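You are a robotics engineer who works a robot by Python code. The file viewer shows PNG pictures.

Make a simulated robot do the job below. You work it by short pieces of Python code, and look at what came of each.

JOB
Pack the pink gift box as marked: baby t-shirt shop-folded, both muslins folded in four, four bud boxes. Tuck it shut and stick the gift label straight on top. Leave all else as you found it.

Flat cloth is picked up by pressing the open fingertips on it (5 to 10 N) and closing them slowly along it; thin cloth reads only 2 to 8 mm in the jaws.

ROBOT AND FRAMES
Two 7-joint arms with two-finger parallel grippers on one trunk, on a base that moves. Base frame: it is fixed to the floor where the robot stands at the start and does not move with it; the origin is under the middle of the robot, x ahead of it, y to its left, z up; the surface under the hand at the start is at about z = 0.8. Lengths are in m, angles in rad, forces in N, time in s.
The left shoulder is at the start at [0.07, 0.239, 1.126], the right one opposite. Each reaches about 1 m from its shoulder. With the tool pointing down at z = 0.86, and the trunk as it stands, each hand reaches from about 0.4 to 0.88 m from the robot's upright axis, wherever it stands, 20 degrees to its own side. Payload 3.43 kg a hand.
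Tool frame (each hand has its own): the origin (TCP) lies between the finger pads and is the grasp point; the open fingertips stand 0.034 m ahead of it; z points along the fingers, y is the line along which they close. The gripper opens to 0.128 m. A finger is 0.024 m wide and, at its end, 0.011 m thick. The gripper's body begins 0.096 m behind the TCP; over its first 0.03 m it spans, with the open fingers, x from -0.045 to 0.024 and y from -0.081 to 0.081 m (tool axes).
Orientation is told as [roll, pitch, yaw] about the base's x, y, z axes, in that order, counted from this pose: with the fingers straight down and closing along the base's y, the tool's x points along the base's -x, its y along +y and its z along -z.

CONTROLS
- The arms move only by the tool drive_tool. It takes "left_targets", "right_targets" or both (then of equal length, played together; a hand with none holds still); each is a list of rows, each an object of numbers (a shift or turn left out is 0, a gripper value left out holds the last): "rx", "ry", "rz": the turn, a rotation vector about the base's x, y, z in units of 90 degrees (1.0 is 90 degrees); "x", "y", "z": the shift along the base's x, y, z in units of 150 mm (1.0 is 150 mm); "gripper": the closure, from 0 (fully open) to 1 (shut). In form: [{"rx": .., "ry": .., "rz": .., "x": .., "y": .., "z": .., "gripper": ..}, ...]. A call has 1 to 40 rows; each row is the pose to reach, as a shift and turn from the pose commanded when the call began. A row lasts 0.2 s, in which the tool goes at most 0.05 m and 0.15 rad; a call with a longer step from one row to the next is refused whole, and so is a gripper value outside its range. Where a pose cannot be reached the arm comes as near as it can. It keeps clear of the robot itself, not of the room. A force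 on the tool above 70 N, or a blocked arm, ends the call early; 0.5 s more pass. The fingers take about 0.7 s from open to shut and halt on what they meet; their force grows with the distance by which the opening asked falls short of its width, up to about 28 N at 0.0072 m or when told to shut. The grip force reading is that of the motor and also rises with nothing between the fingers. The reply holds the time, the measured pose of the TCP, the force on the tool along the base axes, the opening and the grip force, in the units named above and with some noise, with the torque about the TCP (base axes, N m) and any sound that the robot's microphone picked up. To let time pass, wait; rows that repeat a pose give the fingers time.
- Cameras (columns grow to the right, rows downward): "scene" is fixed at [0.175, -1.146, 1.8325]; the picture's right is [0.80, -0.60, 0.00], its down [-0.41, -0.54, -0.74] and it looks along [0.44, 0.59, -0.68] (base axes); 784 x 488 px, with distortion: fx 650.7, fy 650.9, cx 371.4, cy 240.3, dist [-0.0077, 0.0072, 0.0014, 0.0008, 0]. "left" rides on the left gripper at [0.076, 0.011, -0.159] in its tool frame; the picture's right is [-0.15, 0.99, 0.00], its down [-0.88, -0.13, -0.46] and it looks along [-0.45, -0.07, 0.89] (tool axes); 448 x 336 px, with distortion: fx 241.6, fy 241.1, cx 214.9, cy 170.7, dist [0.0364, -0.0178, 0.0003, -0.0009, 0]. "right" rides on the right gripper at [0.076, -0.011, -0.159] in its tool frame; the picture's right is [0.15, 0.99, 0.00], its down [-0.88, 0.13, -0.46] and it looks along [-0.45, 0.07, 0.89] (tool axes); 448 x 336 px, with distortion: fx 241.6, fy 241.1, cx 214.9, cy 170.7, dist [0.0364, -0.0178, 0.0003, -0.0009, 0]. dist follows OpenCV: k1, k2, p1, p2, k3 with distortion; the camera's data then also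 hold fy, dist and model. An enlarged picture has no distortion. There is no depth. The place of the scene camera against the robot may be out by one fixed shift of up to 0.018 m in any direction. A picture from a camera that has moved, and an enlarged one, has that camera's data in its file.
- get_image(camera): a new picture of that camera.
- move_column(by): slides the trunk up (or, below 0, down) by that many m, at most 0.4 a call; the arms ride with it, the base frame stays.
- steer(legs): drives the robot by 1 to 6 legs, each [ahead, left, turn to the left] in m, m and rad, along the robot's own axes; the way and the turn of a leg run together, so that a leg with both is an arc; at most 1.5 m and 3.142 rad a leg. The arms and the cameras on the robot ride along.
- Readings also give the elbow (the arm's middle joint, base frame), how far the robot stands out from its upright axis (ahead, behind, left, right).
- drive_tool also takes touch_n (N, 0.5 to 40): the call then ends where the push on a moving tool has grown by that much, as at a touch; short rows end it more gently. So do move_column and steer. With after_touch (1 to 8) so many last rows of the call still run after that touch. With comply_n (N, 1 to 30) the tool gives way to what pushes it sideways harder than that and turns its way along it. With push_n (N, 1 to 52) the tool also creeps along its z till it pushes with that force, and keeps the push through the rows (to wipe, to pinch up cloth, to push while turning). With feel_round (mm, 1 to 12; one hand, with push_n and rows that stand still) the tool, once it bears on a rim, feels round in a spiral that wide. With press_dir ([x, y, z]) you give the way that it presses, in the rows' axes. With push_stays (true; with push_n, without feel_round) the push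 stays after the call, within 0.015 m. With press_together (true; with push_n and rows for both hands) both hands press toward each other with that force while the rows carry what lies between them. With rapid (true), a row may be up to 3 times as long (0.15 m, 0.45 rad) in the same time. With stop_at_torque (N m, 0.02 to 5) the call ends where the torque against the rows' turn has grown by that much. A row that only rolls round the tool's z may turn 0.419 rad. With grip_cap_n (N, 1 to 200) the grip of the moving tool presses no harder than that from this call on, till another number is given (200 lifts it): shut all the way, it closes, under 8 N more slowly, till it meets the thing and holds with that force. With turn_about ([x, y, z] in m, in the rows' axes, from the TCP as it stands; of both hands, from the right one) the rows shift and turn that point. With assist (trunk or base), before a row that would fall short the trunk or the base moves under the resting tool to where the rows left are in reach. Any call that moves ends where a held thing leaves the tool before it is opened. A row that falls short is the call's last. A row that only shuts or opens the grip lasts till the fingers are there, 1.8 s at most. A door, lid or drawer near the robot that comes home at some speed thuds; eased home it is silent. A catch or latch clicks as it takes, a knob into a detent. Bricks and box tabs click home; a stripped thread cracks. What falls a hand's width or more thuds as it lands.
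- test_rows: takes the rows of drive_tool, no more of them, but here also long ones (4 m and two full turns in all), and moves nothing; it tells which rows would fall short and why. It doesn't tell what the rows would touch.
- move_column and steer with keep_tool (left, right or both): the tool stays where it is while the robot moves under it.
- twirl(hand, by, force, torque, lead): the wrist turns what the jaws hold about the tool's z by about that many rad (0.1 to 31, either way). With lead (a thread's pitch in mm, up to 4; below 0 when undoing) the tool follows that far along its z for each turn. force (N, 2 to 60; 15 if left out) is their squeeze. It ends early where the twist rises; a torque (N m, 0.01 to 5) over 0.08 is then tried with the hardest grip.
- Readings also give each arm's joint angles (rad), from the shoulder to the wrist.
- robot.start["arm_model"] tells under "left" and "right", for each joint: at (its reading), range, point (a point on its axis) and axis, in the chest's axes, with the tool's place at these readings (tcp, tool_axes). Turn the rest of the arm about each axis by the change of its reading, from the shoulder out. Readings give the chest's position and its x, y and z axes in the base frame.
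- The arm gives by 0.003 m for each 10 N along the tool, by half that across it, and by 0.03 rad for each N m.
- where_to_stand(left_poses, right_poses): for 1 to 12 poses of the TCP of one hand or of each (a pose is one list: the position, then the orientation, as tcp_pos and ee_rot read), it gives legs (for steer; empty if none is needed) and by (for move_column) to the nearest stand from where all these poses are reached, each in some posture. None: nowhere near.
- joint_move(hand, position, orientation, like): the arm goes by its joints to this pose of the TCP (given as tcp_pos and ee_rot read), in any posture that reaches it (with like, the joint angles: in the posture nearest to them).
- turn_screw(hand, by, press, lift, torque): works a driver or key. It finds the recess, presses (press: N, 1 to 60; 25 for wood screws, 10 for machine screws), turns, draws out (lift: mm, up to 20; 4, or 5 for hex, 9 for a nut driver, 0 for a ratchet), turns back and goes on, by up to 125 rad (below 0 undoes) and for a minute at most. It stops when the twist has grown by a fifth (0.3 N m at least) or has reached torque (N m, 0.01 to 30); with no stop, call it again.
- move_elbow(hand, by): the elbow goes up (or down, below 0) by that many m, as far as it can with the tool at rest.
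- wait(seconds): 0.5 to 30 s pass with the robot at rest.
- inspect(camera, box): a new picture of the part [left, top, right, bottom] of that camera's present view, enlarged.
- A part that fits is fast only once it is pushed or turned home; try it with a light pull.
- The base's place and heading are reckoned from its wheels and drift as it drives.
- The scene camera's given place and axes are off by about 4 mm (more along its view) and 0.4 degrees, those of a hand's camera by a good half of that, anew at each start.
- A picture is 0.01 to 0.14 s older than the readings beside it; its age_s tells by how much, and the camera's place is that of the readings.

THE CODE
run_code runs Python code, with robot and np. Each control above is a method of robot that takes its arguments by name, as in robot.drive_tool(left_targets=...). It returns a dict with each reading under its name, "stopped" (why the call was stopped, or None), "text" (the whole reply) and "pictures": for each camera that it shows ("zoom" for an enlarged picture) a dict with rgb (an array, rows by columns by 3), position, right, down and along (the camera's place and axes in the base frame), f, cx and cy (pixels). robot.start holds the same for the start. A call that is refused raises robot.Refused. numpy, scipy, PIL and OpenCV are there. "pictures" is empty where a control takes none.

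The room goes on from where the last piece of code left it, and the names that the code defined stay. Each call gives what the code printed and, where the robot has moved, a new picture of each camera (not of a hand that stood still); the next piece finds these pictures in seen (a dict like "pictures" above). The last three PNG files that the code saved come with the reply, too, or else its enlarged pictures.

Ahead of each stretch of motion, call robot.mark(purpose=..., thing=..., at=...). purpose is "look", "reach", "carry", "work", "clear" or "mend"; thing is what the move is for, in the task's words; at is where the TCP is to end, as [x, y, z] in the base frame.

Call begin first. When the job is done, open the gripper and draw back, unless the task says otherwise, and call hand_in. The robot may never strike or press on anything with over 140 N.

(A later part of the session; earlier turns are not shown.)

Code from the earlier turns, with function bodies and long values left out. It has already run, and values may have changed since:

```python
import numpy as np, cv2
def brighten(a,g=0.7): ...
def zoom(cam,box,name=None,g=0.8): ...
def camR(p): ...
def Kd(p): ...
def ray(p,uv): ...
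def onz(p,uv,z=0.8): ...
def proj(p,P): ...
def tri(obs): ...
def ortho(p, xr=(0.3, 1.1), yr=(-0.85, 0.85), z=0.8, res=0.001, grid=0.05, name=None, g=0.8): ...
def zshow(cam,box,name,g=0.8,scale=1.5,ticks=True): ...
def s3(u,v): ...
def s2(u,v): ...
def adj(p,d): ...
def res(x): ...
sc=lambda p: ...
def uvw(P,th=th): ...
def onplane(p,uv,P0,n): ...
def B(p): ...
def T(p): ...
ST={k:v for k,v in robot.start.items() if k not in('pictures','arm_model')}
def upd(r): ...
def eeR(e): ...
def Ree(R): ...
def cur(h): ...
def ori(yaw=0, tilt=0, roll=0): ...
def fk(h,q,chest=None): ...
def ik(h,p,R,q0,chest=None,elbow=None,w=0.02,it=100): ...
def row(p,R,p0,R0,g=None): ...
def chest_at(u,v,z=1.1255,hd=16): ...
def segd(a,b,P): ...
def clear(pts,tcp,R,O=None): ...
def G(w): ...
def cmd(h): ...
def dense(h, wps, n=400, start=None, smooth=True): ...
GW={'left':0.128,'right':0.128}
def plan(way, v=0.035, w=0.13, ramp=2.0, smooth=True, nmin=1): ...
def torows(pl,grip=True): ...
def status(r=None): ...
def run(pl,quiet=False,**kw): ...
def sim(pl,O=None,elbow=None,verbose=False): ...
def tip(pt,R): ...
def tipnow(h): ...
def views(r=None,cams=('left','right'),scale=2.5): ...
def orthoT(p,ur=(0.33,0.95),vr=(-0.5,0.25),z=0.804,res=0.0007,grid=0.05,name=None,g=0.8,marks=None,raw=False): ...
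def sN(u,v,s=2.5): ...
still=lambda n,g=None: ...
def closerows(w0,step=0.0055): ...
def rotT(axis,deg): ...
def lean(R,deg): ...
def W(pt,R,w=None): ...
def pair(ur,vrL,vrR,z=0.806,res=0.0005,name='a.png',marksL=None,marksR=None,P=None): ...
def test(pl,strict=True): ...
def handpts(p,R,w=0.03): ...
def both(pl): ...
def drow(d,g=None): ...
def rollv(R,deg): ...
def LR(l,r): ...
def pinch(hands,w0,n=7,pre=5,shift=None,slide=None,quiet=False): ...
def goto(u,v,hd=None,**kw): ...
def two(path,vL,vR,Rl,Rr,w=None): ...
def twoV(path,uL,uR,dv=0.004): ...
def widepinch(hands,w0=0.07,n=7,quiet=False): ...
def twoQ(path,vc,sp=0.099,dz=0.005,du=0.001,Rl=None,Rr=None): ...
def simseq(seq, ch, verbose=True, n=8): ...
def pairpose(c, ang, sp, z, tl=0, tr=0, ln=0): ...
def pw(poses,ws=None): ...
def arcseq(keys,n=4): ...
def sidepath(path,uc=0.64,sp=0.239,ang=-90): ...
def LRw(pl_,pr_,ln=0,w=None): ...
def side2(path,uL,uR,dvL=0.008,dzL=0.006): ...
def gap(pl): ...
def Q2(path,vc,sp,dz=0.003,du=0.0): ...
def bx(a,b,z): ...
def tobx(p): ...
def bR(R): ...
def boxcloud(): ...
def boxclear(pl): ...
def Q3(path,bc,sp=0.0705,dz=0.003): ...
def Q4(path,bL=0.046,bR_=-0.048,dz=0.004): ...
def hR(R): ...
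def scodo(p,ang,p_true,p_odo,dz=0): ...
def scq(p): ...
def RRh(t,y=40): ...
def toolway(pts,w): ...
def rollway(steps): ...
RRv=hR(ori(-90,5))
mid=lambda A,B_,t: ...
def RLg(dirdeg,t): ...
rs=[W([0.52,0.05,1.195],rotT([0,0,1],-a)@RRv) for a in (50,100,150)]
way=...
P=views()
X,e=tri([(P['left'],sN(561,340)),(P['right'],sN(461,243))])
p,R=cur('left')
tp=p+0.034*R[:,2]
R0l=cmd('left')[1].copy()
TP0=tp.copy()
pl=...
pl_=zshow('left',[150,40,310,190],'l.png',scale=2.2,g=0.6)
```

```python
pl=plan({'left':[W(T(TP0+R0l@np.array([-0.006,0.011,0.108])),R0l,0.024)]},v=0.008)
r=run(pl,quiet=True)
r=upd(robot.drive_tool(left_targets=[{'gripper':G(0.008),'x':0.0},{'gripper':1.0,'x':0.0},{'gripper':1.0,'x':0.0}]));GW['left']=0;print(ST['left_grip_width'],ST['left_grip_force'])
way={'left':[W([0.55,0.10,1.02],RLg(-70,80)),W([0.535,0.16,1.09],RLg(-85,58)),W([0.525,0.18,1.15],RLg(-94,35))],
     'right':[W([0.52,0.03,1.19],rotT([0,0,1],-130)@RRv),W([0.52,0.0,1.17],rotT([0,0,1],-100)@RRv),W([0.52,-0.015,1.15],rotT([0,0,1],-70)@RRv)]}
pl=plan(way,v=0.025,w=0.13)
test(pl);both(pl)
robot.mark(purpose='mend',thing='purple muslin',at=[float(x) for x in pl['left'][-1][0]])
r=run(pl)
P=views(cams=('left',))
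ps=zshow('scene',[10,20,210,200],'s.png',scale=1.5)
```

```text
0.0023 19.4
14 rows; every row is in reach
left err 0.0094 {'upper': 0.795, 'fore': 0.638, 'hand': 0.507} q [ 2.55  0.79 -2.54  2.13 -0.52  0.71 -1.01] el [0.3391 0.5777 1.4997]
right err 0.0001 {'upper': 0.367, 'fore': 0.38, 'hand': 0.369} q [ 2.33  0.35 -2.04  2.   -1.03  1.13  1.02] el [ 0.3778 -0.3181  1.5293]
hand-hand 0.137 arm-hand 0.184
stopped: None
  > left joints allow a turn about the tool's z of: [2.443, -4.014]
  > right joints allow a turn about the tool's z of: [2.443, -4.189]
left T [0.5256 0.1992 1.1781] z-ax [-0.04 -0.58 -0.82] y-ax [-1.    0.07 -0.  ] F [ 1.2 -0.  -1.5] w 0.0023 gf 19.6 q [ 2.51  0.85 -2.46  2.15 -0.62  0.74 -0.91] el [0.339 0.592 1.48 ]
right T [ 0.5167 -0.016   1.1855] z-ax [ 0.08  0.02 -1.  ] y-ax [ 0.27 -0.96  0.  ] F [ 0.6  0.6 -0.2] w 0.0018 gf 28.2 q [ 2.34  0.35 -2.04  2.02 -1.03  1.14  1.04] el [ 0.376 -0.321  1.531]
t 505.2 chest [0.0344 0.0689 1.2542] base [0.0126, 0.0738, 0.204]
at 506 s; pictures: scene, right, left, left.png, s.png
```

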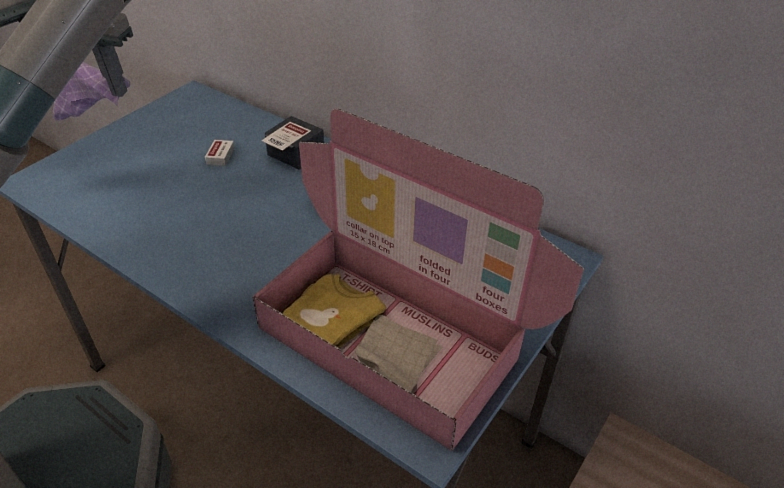

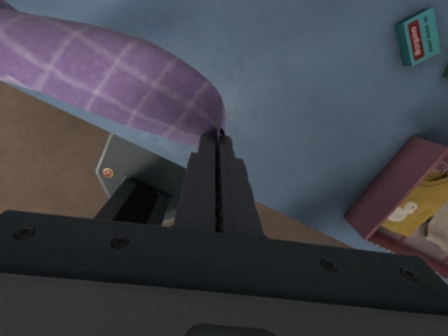

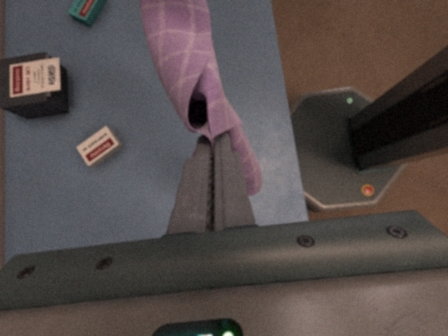

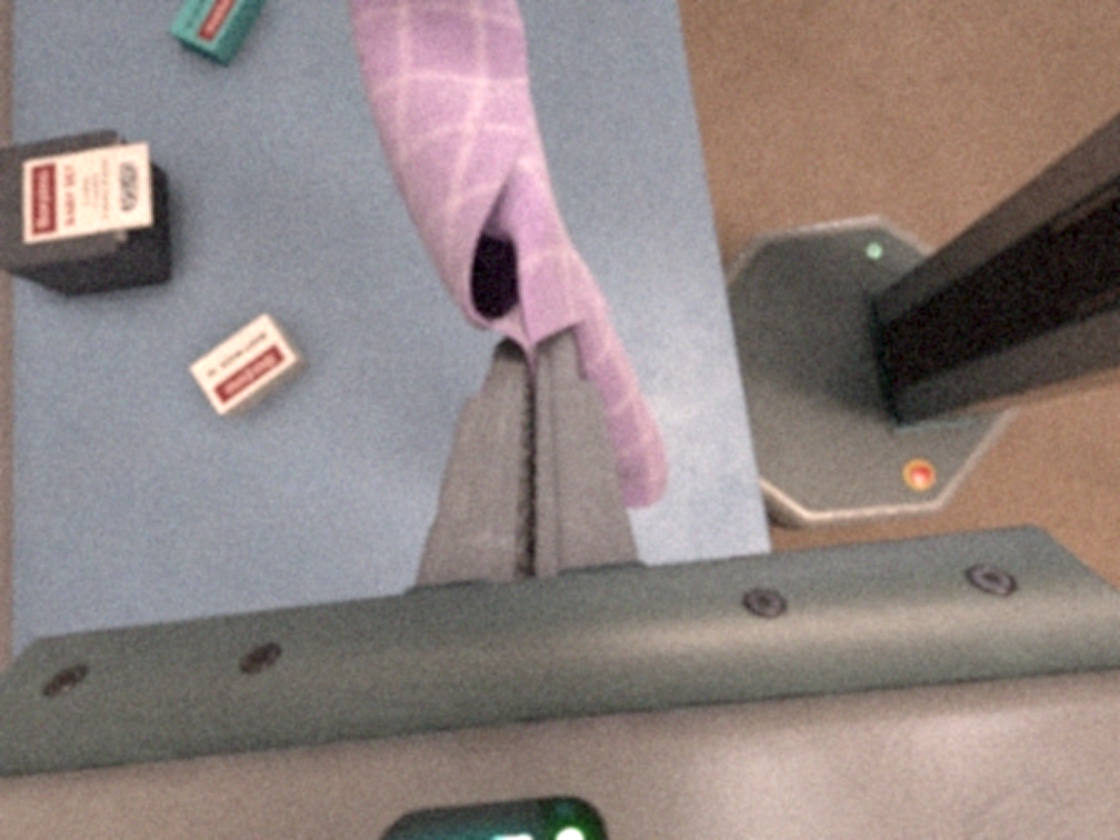

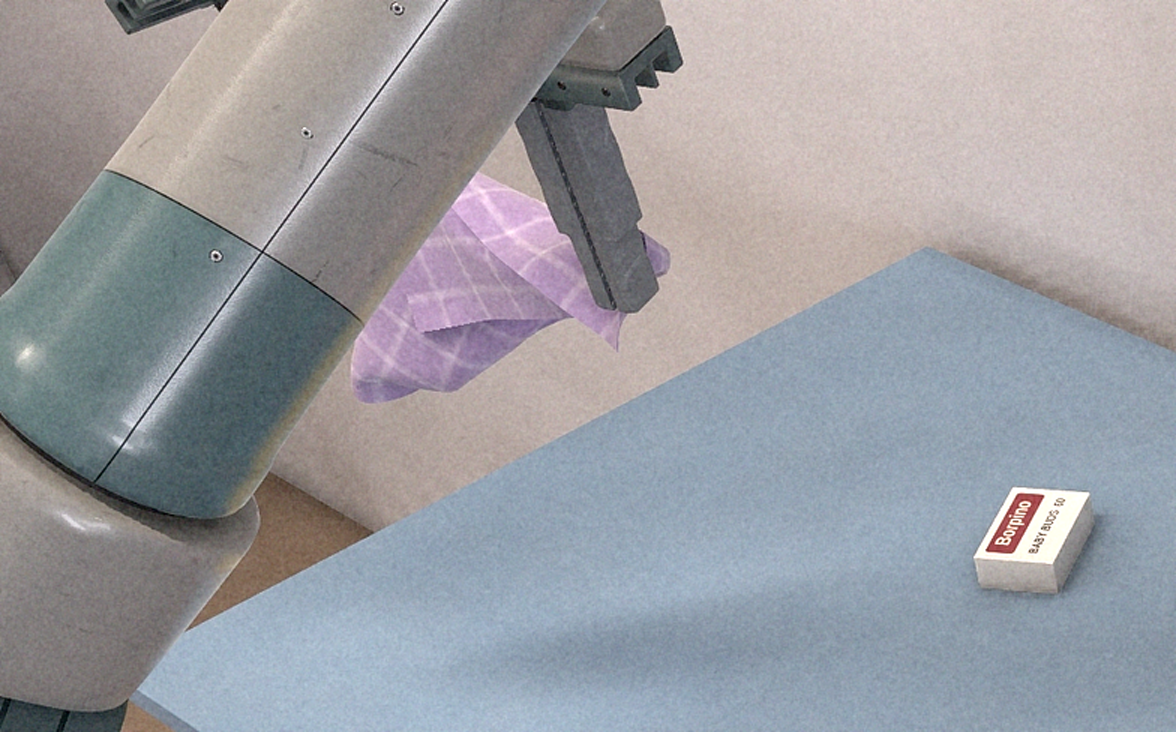

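```python
def RRg(dirdeg,t): return rotT([0,0,1],dirdeg-90)@ori(-90,t)
robot.mark(purpose='mend',thing='purple muslin',at=[float(x) for x in B(tip([0.51,0.02,1.02],RRg(90,85)))])
r=upd(robot.drive_tool(right_targets=[{'gripper':G(0.04),'x':0.0}]));GW['right']=0.04
way={'left':[W([0.525,0.19,1.17],RLg(-94,25)),W([0.525,0.20,1.19],RLg(-94,12)),W([0.525,0.205,1.205],RLg(-94,0))],
     'right':[W([0.52,-0.045,1.16],RRg(45,20),0.045),W([0.51,-0.03,1.10],RRg(78,55),0.045),W([0.51,0.02,1.04],RRg(88,85),0.045)]}
pl=plan(way,v=0.025,w=0.13)
test(pl);Q=both(pl)
r=run(pl)
P=views()
ps=zshow('scene',[0,0,200,190],'s.png',scale=1.6)
```

```text
18 rows; every row is in reach
left err 0.0001 {'upper': 0.795, 'fore': 0.646, 'hand': 0.59} q [ 2.71  0.41 -2.5   2.01 -0.66  1.1  -0.71] el [0.3228 0.4423 1.6058]
right err 0.0001 {'upper': 0.15, 'fore': 0.13, 'hand': 0.134} q [ 0.93  0.91 -1.28  2.03 -0.54  0.55 -1.51] el [ 0.2902 -0.512   1.0915]
hand-hand 0.140 arm-hand 0.187
stopped: None
  > left joints allow a turn about the tool's z of: [2.793, -3.665]
  > right joints allow a turn about the tool's z of: [5.76, -2.094]
left T [0.5248 0.2042 1.2388] z-ax [ 0. -0. -1.] y-ax [-1.    0.07 -0.  ] F [ 0.1  0.1 -0.6] w 0.0023 gf 19.1 q [ 2.52  0.6  -2.18  2.02 -0.88  1.3  -0.47] el [0.367 0.5   1.543]
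right T [ 0.5088 -0.0145  1.044 ] z-ax [ 0.04  1.   -0.09] y-ax [ 1.   -0.04 -0.  ] F [ 2.1  2.3 -3.2] w 0.0458 gf 0.0 q [ 0.94  0.92 -1.29  2.04 -0.54  0.54 -1.51] el [ 0.29  -0.515  1.093]
t 512.0 chest [0.0344 0.0672 1.2542] base [0.0126, 0.0738, 0.204]
at 512 s; pictures: scene, right, left, left.png, right.png, s.png
```

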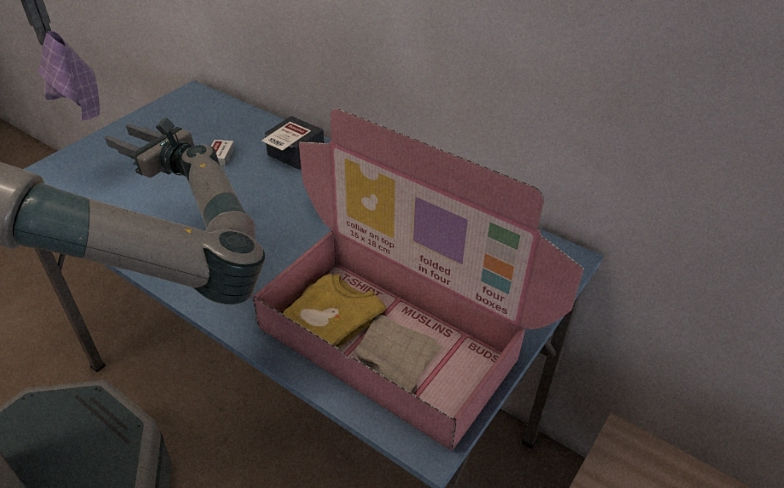

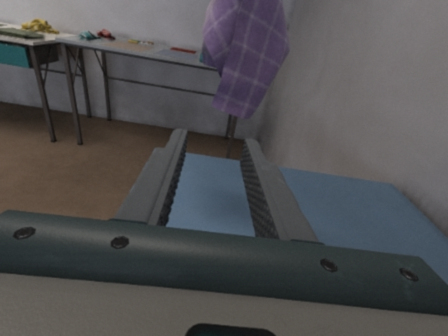

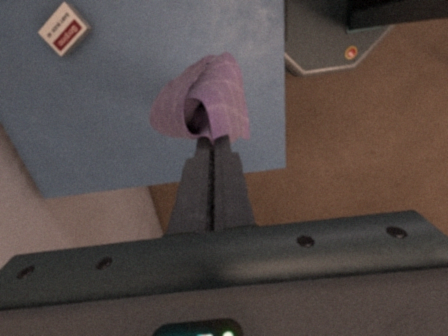

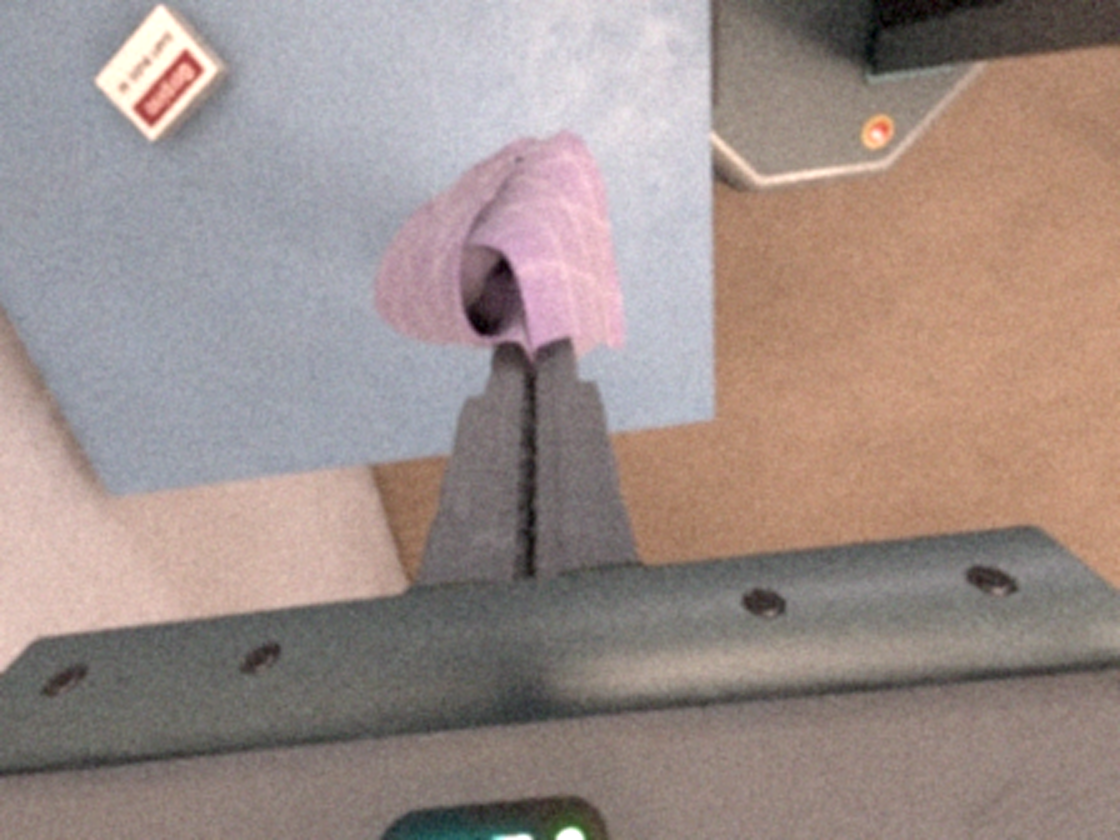

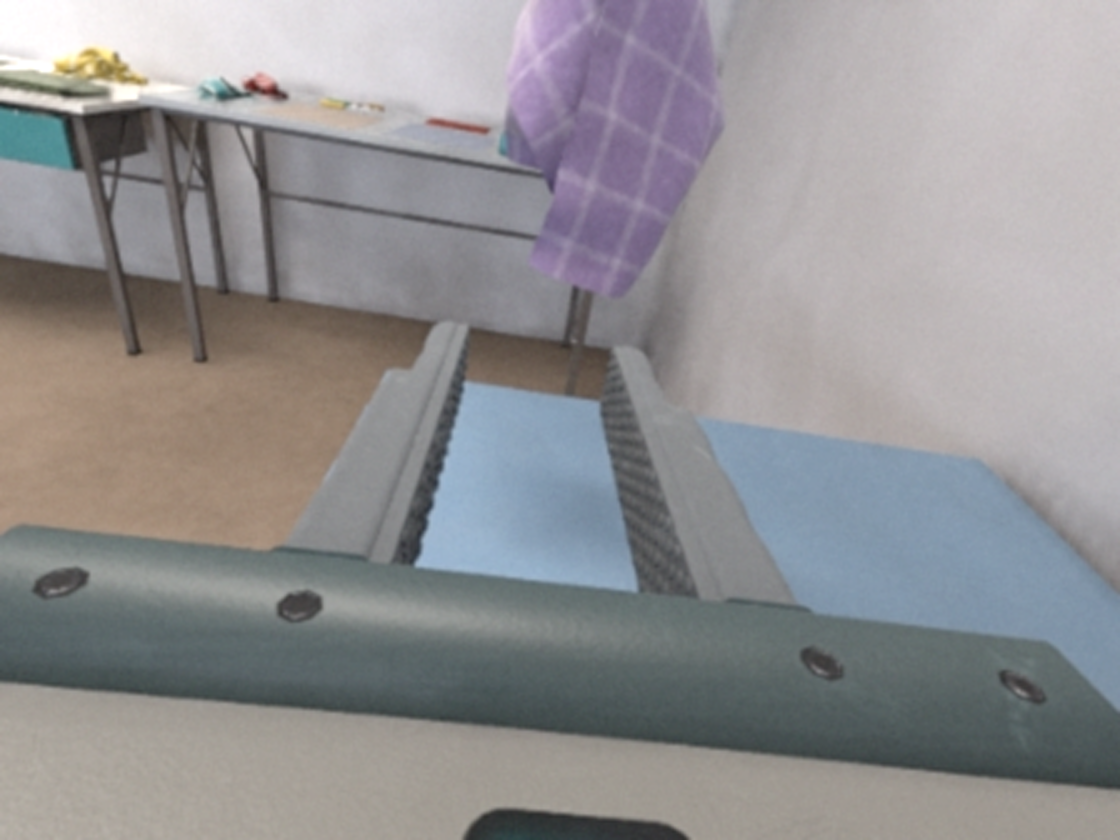

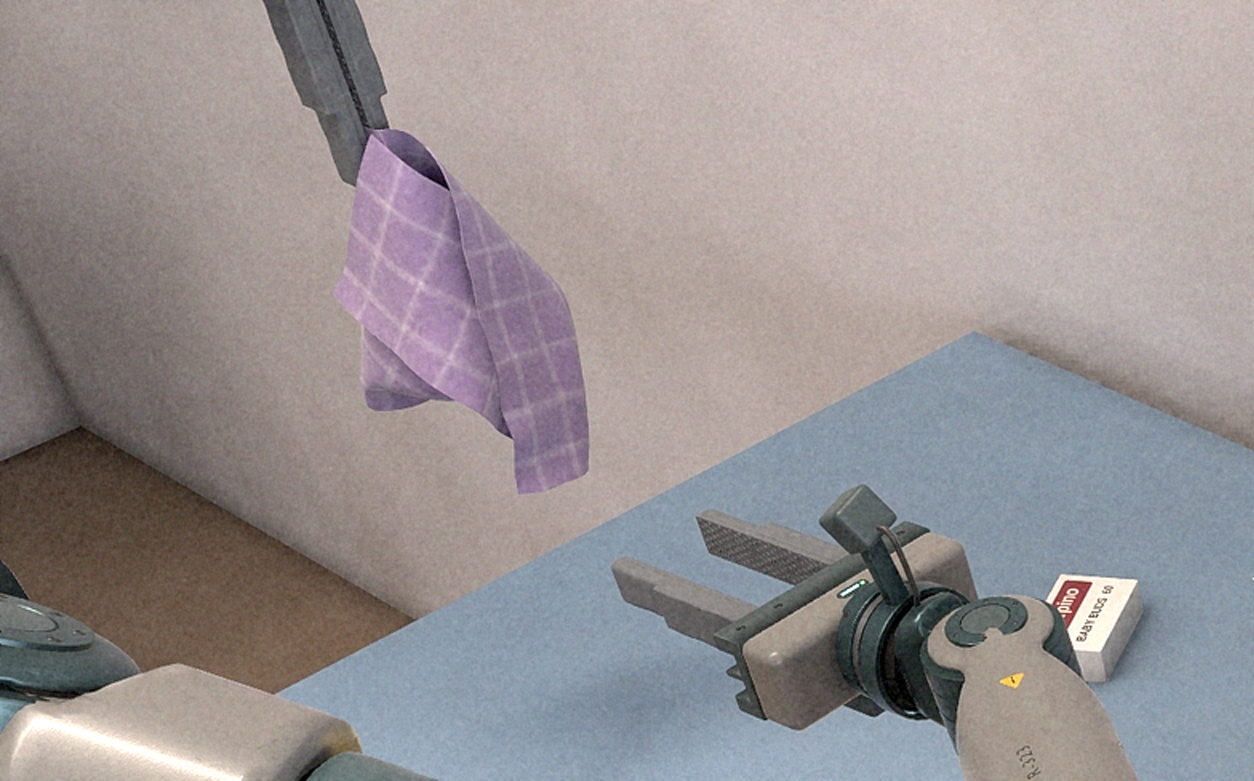

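```python
pl_=zshow('left',[170,90,260,170],'l.png',scale=2.4,g=0.6)
pr_=zshow('right',[185,0,315,130],'r.png',scale=2.4,g=0.7)
ps=zshow('scene',[25,20,125,130],'s.png',scale=1.8)
```

```text
at 512 s; pictures: l.png, r.png, s.png
```

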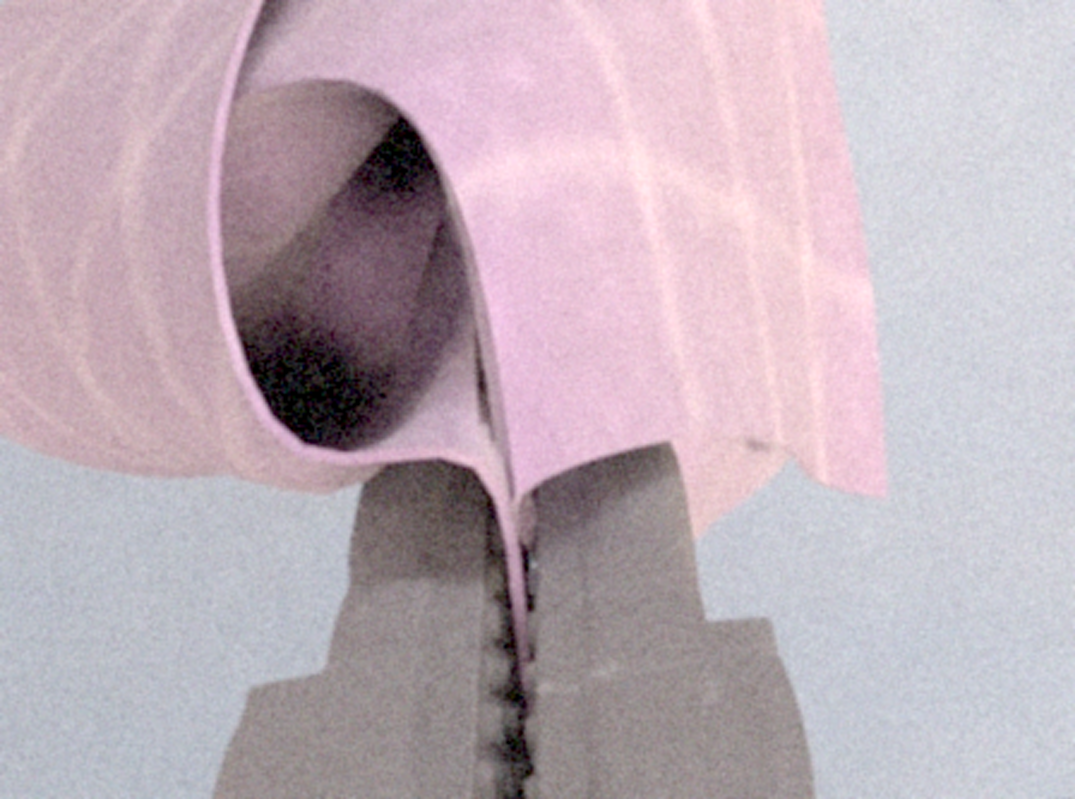

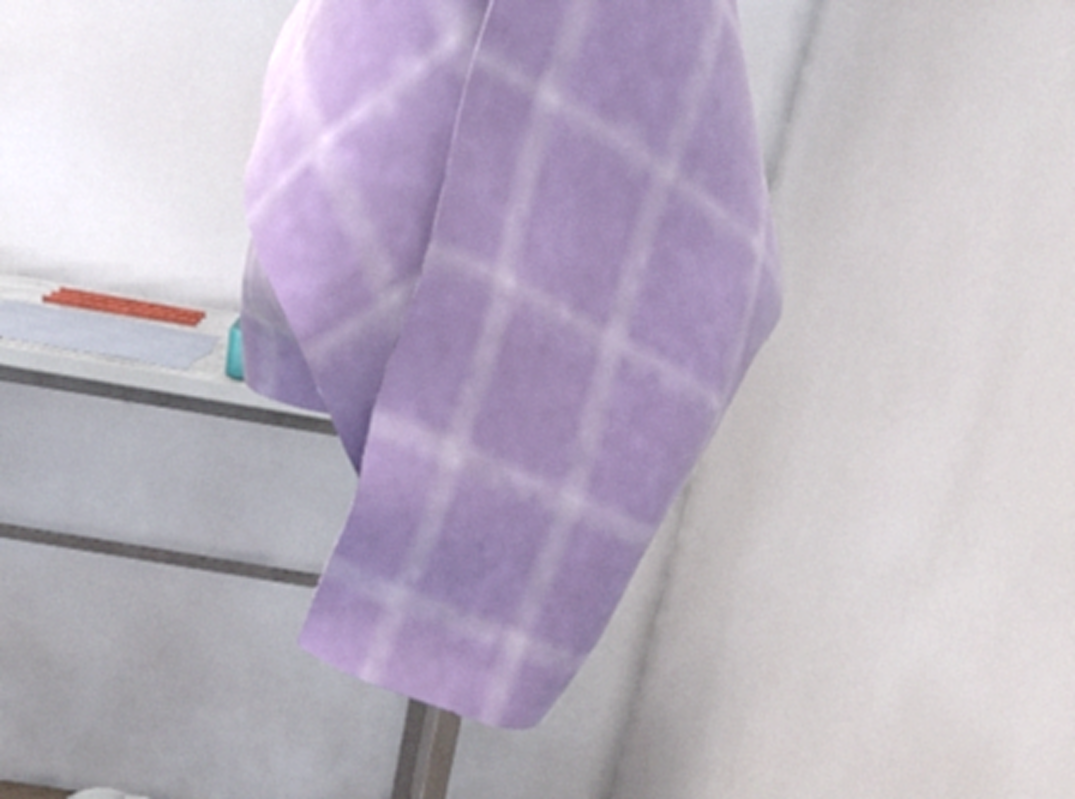

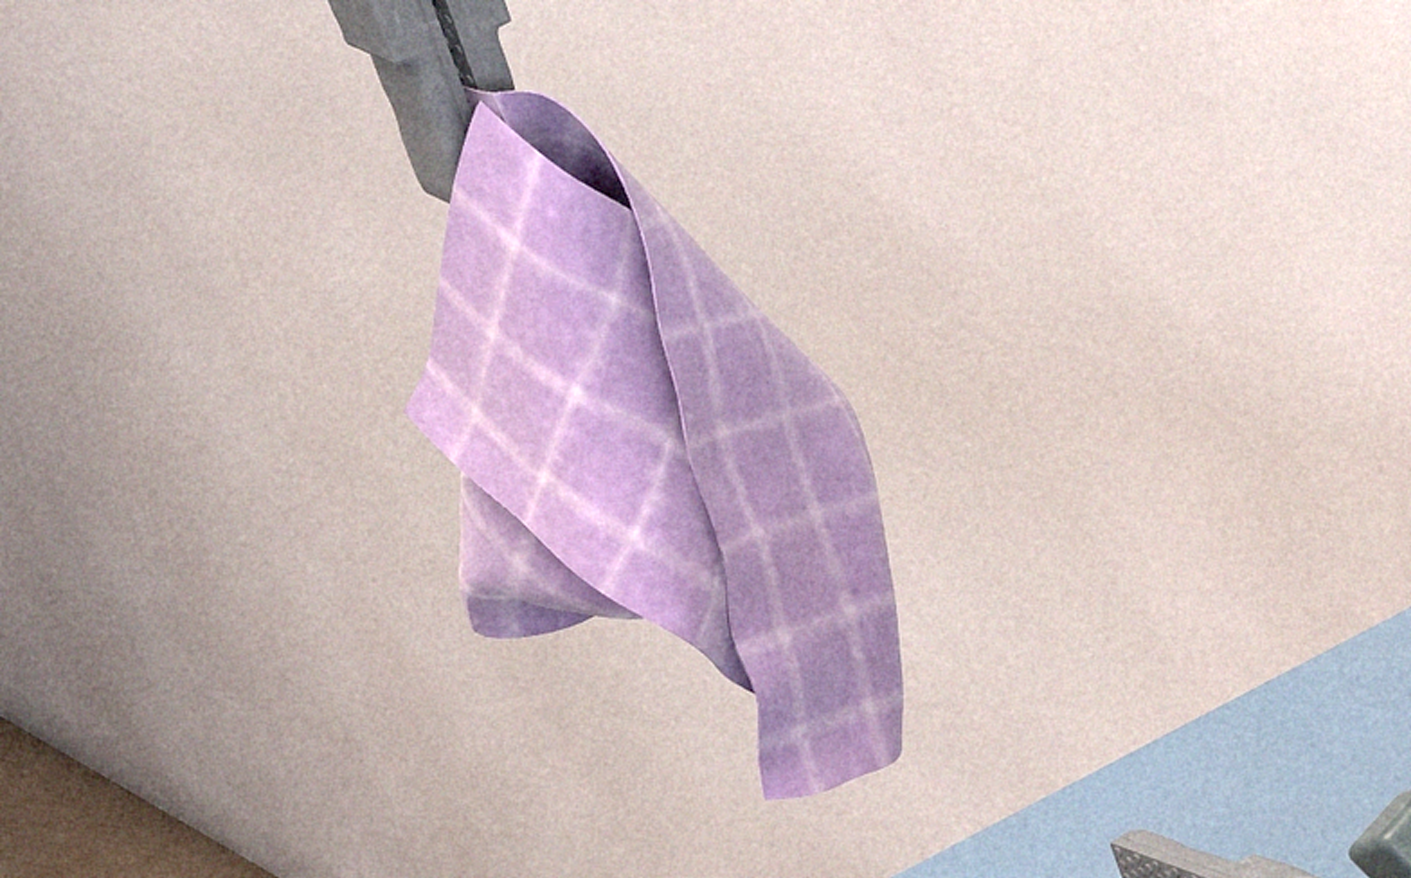

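```python
q=scq(ps);tl=tipnow('left');XS={}
for nm,a,b in [('corner',(299,645),(765,797)),('bend',(535,728),(897,762)),('e1',(330,563),(762,747)),('x11',(402,595),(805,735)),('x12',(515,640),(873,706)),('e2',(374,420),(750,648)),('blade',(360,472),(752,692))]:
    X,e=tri([(pr_,a),(q,b)]);XS[nm]=T(X);print(nm,T(X),'rel',T(X)-tl,e)
```

```text
corner [0.5074 0.1373 1.0419] rel [-0.0175 -0.0668 -0.1629] [array([0. , 0.1]), array([0. , 0.1])]
bend [0.5607 0.1504 1.0245] rel [ 0.0358 -0.0537 -0.1803] [array([-9.2,  8.7]), array([ 1.8, -8.9])]
e1 [0.5105 0.1346 1.0589] rel [-0.0143 -0.0696 -0.1459] [array([-3.5,  3.9]), array([ 0.5, -3.4])]
x11 [0.526  0.1369 1.0541] rel [ 0.0011 -0.0673 -0.1507] [array([-3.5,  3.7]), array([ 0.6, -3.3])]
x12 [0.552  0.1416 1.0478] rel [ 0.0271 -0.0625 -0.157 ] [array([0. , 0.1]), array([0. , 0.1])]
e2 [0.5156 0.1333 1.0875] rel [-0.0093 -0.0709 -0.1173] [array([ 1.5, -1.3]), array([-0.3,  1.3])]
blade [0.5133 0.134  1.0763] rel [-0.0116 -0.0702 -0.1285] [array([-6.1,  6. ]), array([ 1.3, -5.3])]
at 512 s; pictures: none, as the robot has not moved
```

```python
way={'left':[W([0.50,0.20,1.205],RLg(-54,0)),W([0.47,0.195,1.205],RLg(-14,0))],
     'right':[W([0.52,0.055,1.05],RRg(88,88),0.04),W([0.531,0.105,1.056],RRg(88,90),0.034)]}
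pl=plan(way,v=0.025,w=0.13)
test(pl);both(pl)
robot.mark(purpose='mend',thing='purple muslin',at=[float(x) for x in pl['right'][-1][0]])
r=run(pl)
pr_=zshow('right',[140,20,300,170],'r.png',scale=2.4,g=0.6)
ps=zshow('scene',[10,20,140,150],'s.png',scale=1.8)
pl_=zshow('left',[120,20,320,170],'l.png',scale=2.0,g=0.6)
```

```text
13 rows; every row is in reach
left err 0.0001 {'upper': 0.793, 'fore': 0.646, 'hand': 0.589} q [ 2.79  0.41 -2.48  2.15 -0.63  1.04  0.77] el [0.2919 0.4422 1.6215]
right err 0.0001 {'upper': 0.102, 'fore': 0.118, 'hand': 0.135} q [ 0.95  0.71 -1.3   1.97 -0.55  0.43 -1.5 ] el [ 0.3455 -0.4535  1.061 ]
hand-hand 0.154 arm-hand 0.318
stopped: None
  > left joints allow a turn about the tool's z of: [4.538, -2.269]
  > right joints allow a turn about the tool's z of: [5.934, -2.094]
left T [0.4698 0.1947 1.2391] z-ax [ 0.  0. -1.] y-ax [-0.24 -0.97 -0.  ] F [-0.3  0.2 -0.6] w 0.0023 gf 18.9 q [ 2.56  0.6  -2.12  2.16 -0.85  1.28  1.05] el [0.351 0.504 1.553]
right T [0.5289 0.0707 1.0565] z-ax [ 0.04  1.   -0.  ] y-ax [ 1.   -0.04  0.  ] F [ 2.5  2.6 -3.5] w 0.0338 gf 0.0 q [ 0.96  0.72 -1.31  1.99 -0.56  0.41 -1.49] el [ 0.345 -0.456  1.063]
t 515.2 chest [0.0343 0.0674 1.2537] base [0.0126, 0.0738, 0.204]
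at 517 s; pictures: scene, right, left, r.png, s.png, l.png
```

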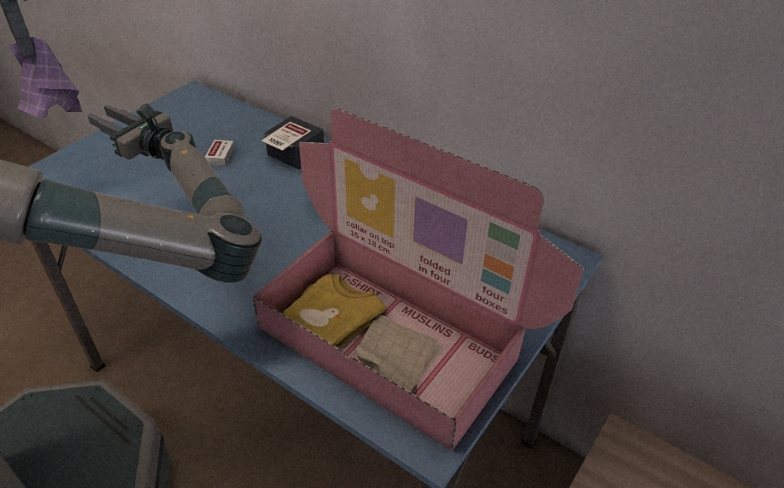

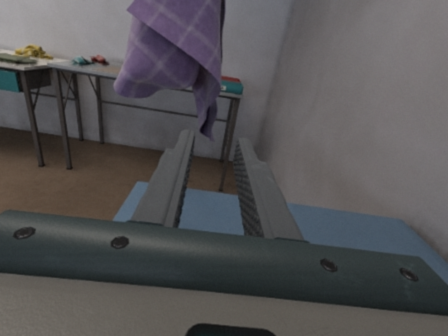

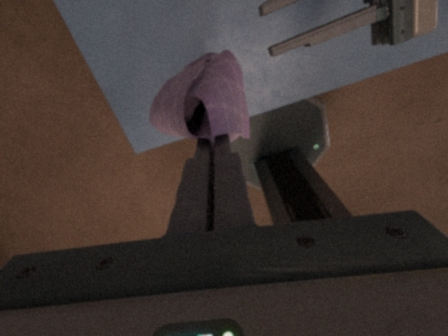

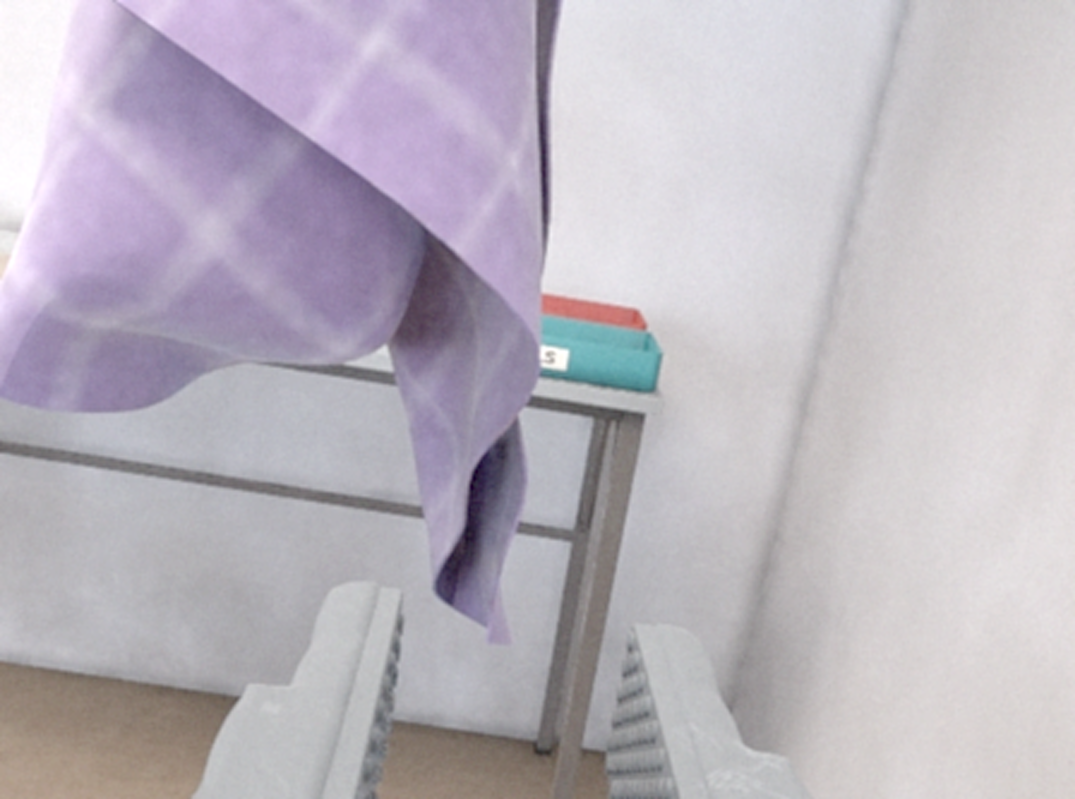

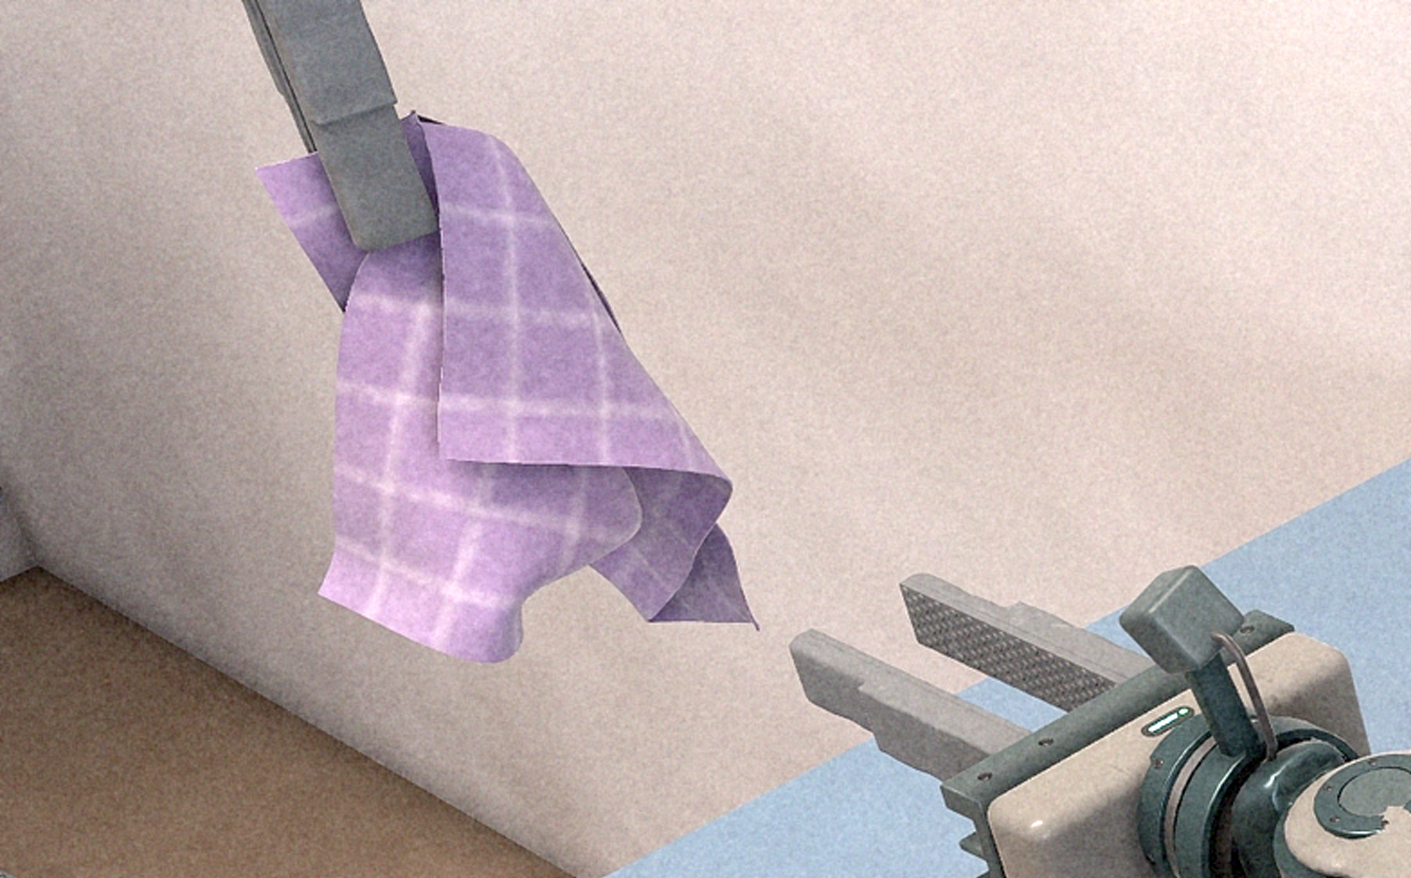

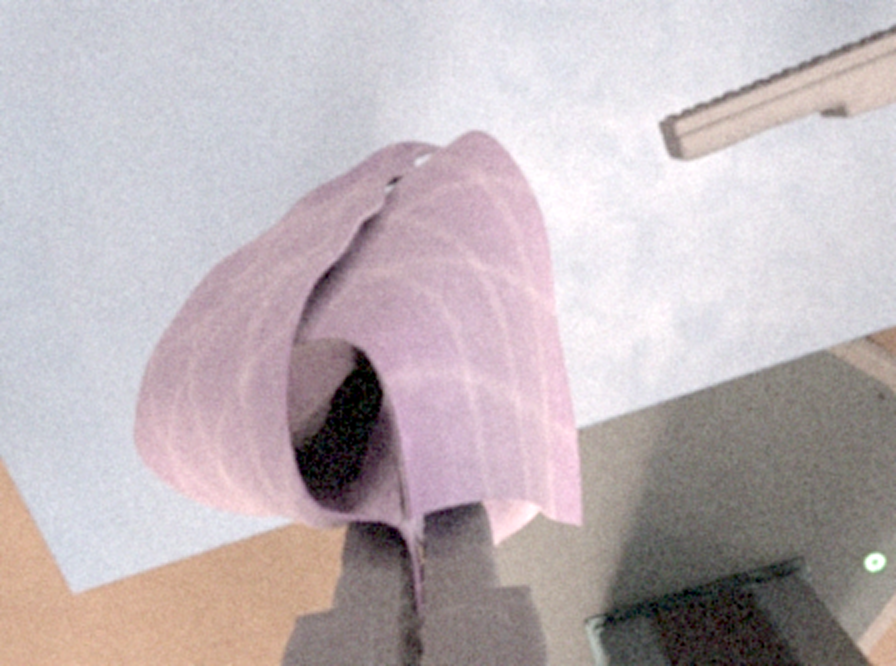

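```python
q=scq(ps);p,R=cur('right');tp=p+0.034*R[:,2]
for nm,a,b in [('corner',(508,643),(758,630)),('bend',(437,595),(650,621)),('meet',(518,415),(718,522)),('ret mid',(468,500),(692,578)),('blade tip',(538,350),(732,485))]:
    X,e=tri([(pr_,a),(q,b)]);print(nm,T(X),np.round(R.T@(X-tp),4),e)
for s in (-1,1): print(proj(q,tp+R@np.array([0.012,s*0.017,0])),proj(pr_,tp+R@np.array([0.012,s*0.017,0])))
```

```text
corner [0.5333 0.17   1.0376] [-0.0187  0.0006  0.0655] [array([-5.1,  7.5]), array([-0.3, -5.6])]
bend [0.5188 0.2106 1.0339] [-0.0224 -0.0155  0.1055] [array([-1.4,  2.1]), array([-0.1, -1.8])]
meet [0.5271 0.16   1.0865] [ 0.0301 -0.0051  0.0551] [array([-8.5,  8.3]), array([ 1.4, -6.4])]
ret mid [0.5203 0.1754 1.0645] [ 0.0081 -0.0126  0.0704] [array([-9.7, 11.7]), array([ 0.7, -9.1])]
blade tip [0.5291 0.1489 1.1012] [ 0.0449 -0.0027  0.0442] [array([-2.8,  2.5]), array([ 0.6, -1.9])]
[810.1309 626.4814] [416.9808 598.2525]
[893.4583 582.4649] [631.2058 628.4869]
at 517 s; pictures: none, as the robot has not moved
```

```python
R0h=cmd('right')[1].copy();TP0=tp.copy()
pl=plan({'right':[W(T(TP0+R0h@np.array([-0.0105,0.0045,0.045])),R0h,0.018),W(T(TP0+R0h@np.array([-0.0105,0.0045,0.087])),R0h,0.018)]},v=0.014)
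test(pl)
robot.mark(purpose='mend',thing='purple muslin',at=[float(x) for x in pl['right'][-1][0]])
r=run(pl,quiet=True)
pr_=zshow('right',[160,60,280,190],'r.png',scale=2.4,g=0.6)
ps=zshow('scene',[50,75,120,135],'s.png',scale=1.3)
```

```text
9 rows; every row is in reach
at 519 s; pictures: scene, right, r.png, s.png
```

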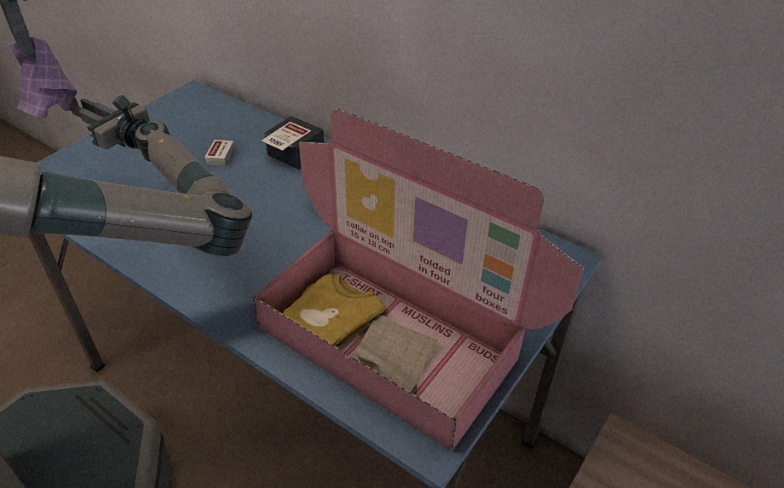

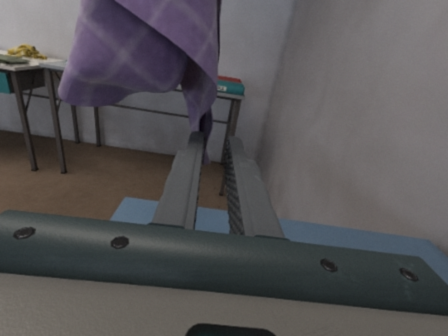

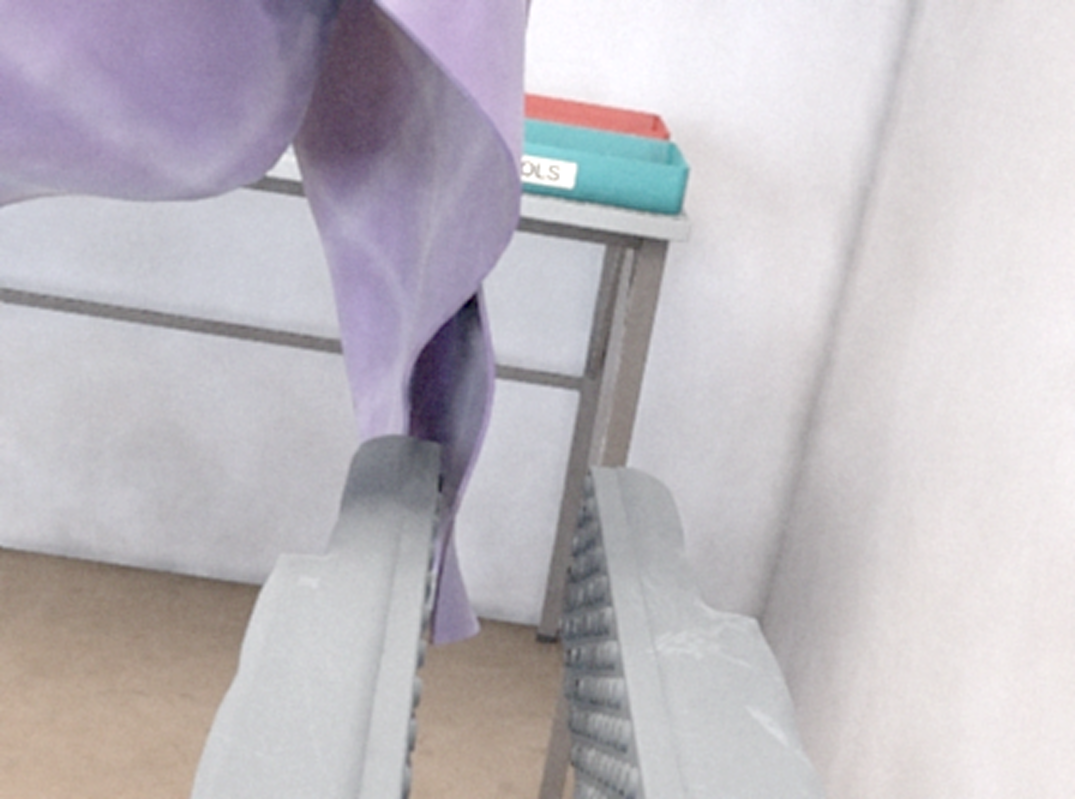

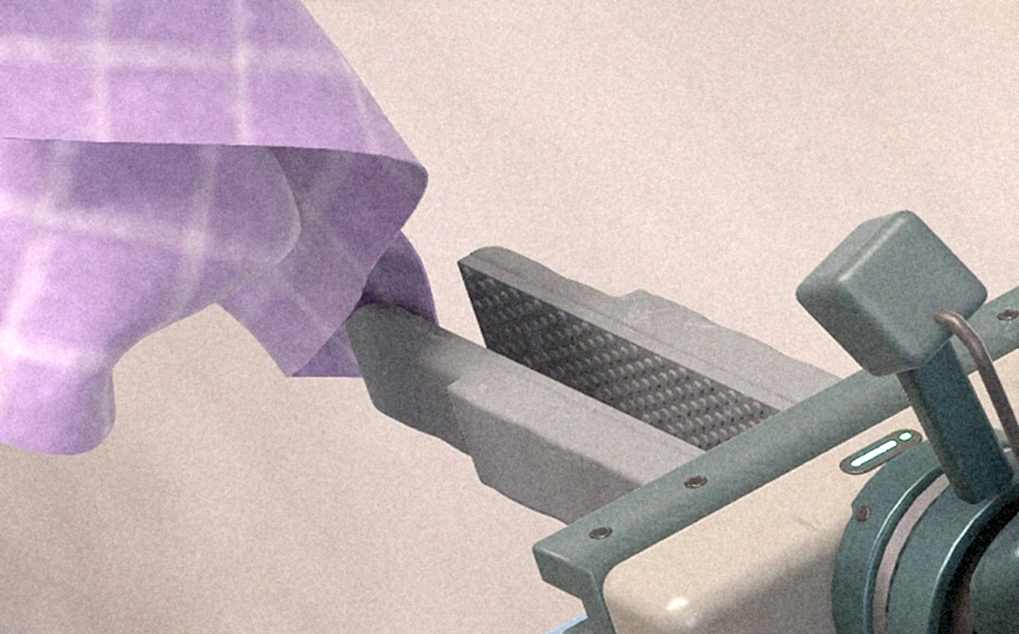

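```python
pl=plan({'right':[W(T(TP0+R0h@np.array([-0.008,0.001,0.089])),R0h,0.008)]},v=0.004)
r=run(pl,quiet=True)
r=upd(robot.drive_tool(right_targets=still(2,1.0)));GW['right']=0;print(ST['right_grip_width'],ST['right_grip_force'])
way={'left':[W([0.49,0.235,1.19],RLg(-45,12)),W([0.51,0.255,1.16],RLg(-80,30))],
     'right':[W([0.53,0.14,1.09],RRg(88,65)),W([0.525,0.08,1.15],RRg(86,35))]}
pl=plan(way,v=0.025,w=0.13)
test(pl);both(pl);assert gap(pl)>0.03
robot.mark(purpose='mend',thing='purple muslin',at=[float(x) for x in pl['right'][-1][0]])
r=run(pl,quiet=True)
r=upd(robot.drive_tool(left_targets=[{'gripper':G(0.04),'x':0.0}]));GW['left']=0.04
way={'left':[W([0.515,0.28,1.15],RLg(-88,42),0.04),W([0.52,0.285,1.08],RLg(-92,65),0.04),W([0.52,0.25,1.03],RLg(-94,85),0.04)],
     'right':[W([0.523,0.07,1.18],RRg(86,20)),W([0.52,0.06,1.2],RRg(86,5)),W([0.52,0.055,1.205],RRg(86,-10))]}
pl=plan(way,v=0.025,w=0.13)
test(pl);both(pl);assert gap(pl)>0.03
r=run(pl)
P=views()
ps=zshow('scene',[20,20,220,220],'s.png',scale=1.7)
```

```text
0.0018 28.2
12 rows; every row is in reach
left err 0.0001 {'upper': 0.794, 'fore': 0.651, 'hand': 0.594} q [ 2.28  1.17 -1.99  2.23 -1.04  1.11 -0.34] el [0.3043 0.6717 1.3703]
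right err 0.0 {'upper': 0.105, 'fore': 0.125, 'hand': 0.257} q [ 2.38  0.37 -2.29  2.05 -0.49  0.47 -0.73] el [ 0.3661 -0.3299  1.5361]
hand-hand 0.114 arm-hand 0.245
11 rows; every row is in reach
left err 0.0001 {'upper': 0.795, 'fore': 0.792, 'hand': 0.694} q [ 1.44  1.27 -1.98  1.87  0.05  0.95 -2.12] el [0.3002 0.6912 1.2195]
right err 0.0 {'upper': 0.393, 'fore': 0.366, 'hand': 0.37} q [ 2.64 -0.12 -2.37  1.68 -0.42  1.18 -0.63] el [ 0.3079 -0.1159  1.6147]
hand-hand 0.155 arm-hand 0.282
stopped: None
  > left joints allow a turn about the tool's z of: [1.047, -5.411]
  > right joints allow a turn about the tool's z of: [3.84, -2.967]
left T [0.5215 0.2832 1.0331] z-ax [-0.07 -0.99 -0.08] y-ax [-1.    0.07  0.  ] F [ 1.8  1.7 -3.1] w 0.0403 gf 0.0 q [ 1.43  1.28 -1.97  1.88  0.05  0.94 -2.13] el [0.296 0.691 1.221]
right T [0.5198 0.0605 1.2395] z-ax [-0.02 -0.17 -0.98] y-ax [ 1.   -0.07 -0.  ] F [ 0.5  0.4 -0.4] w 0.0018 gf 27.8 q [ 2.54 -0.02 -2.2   1.69 -0.61  1.27 -0.45] el [ 0.342 -0.162  1.596]
t 528.8 chest [0.034  0.0704 1.2544] base [0.0126, 0.0738, 0.204]
at 530 s; pictures: scene, right, left, left.png, right.png, s.png
```

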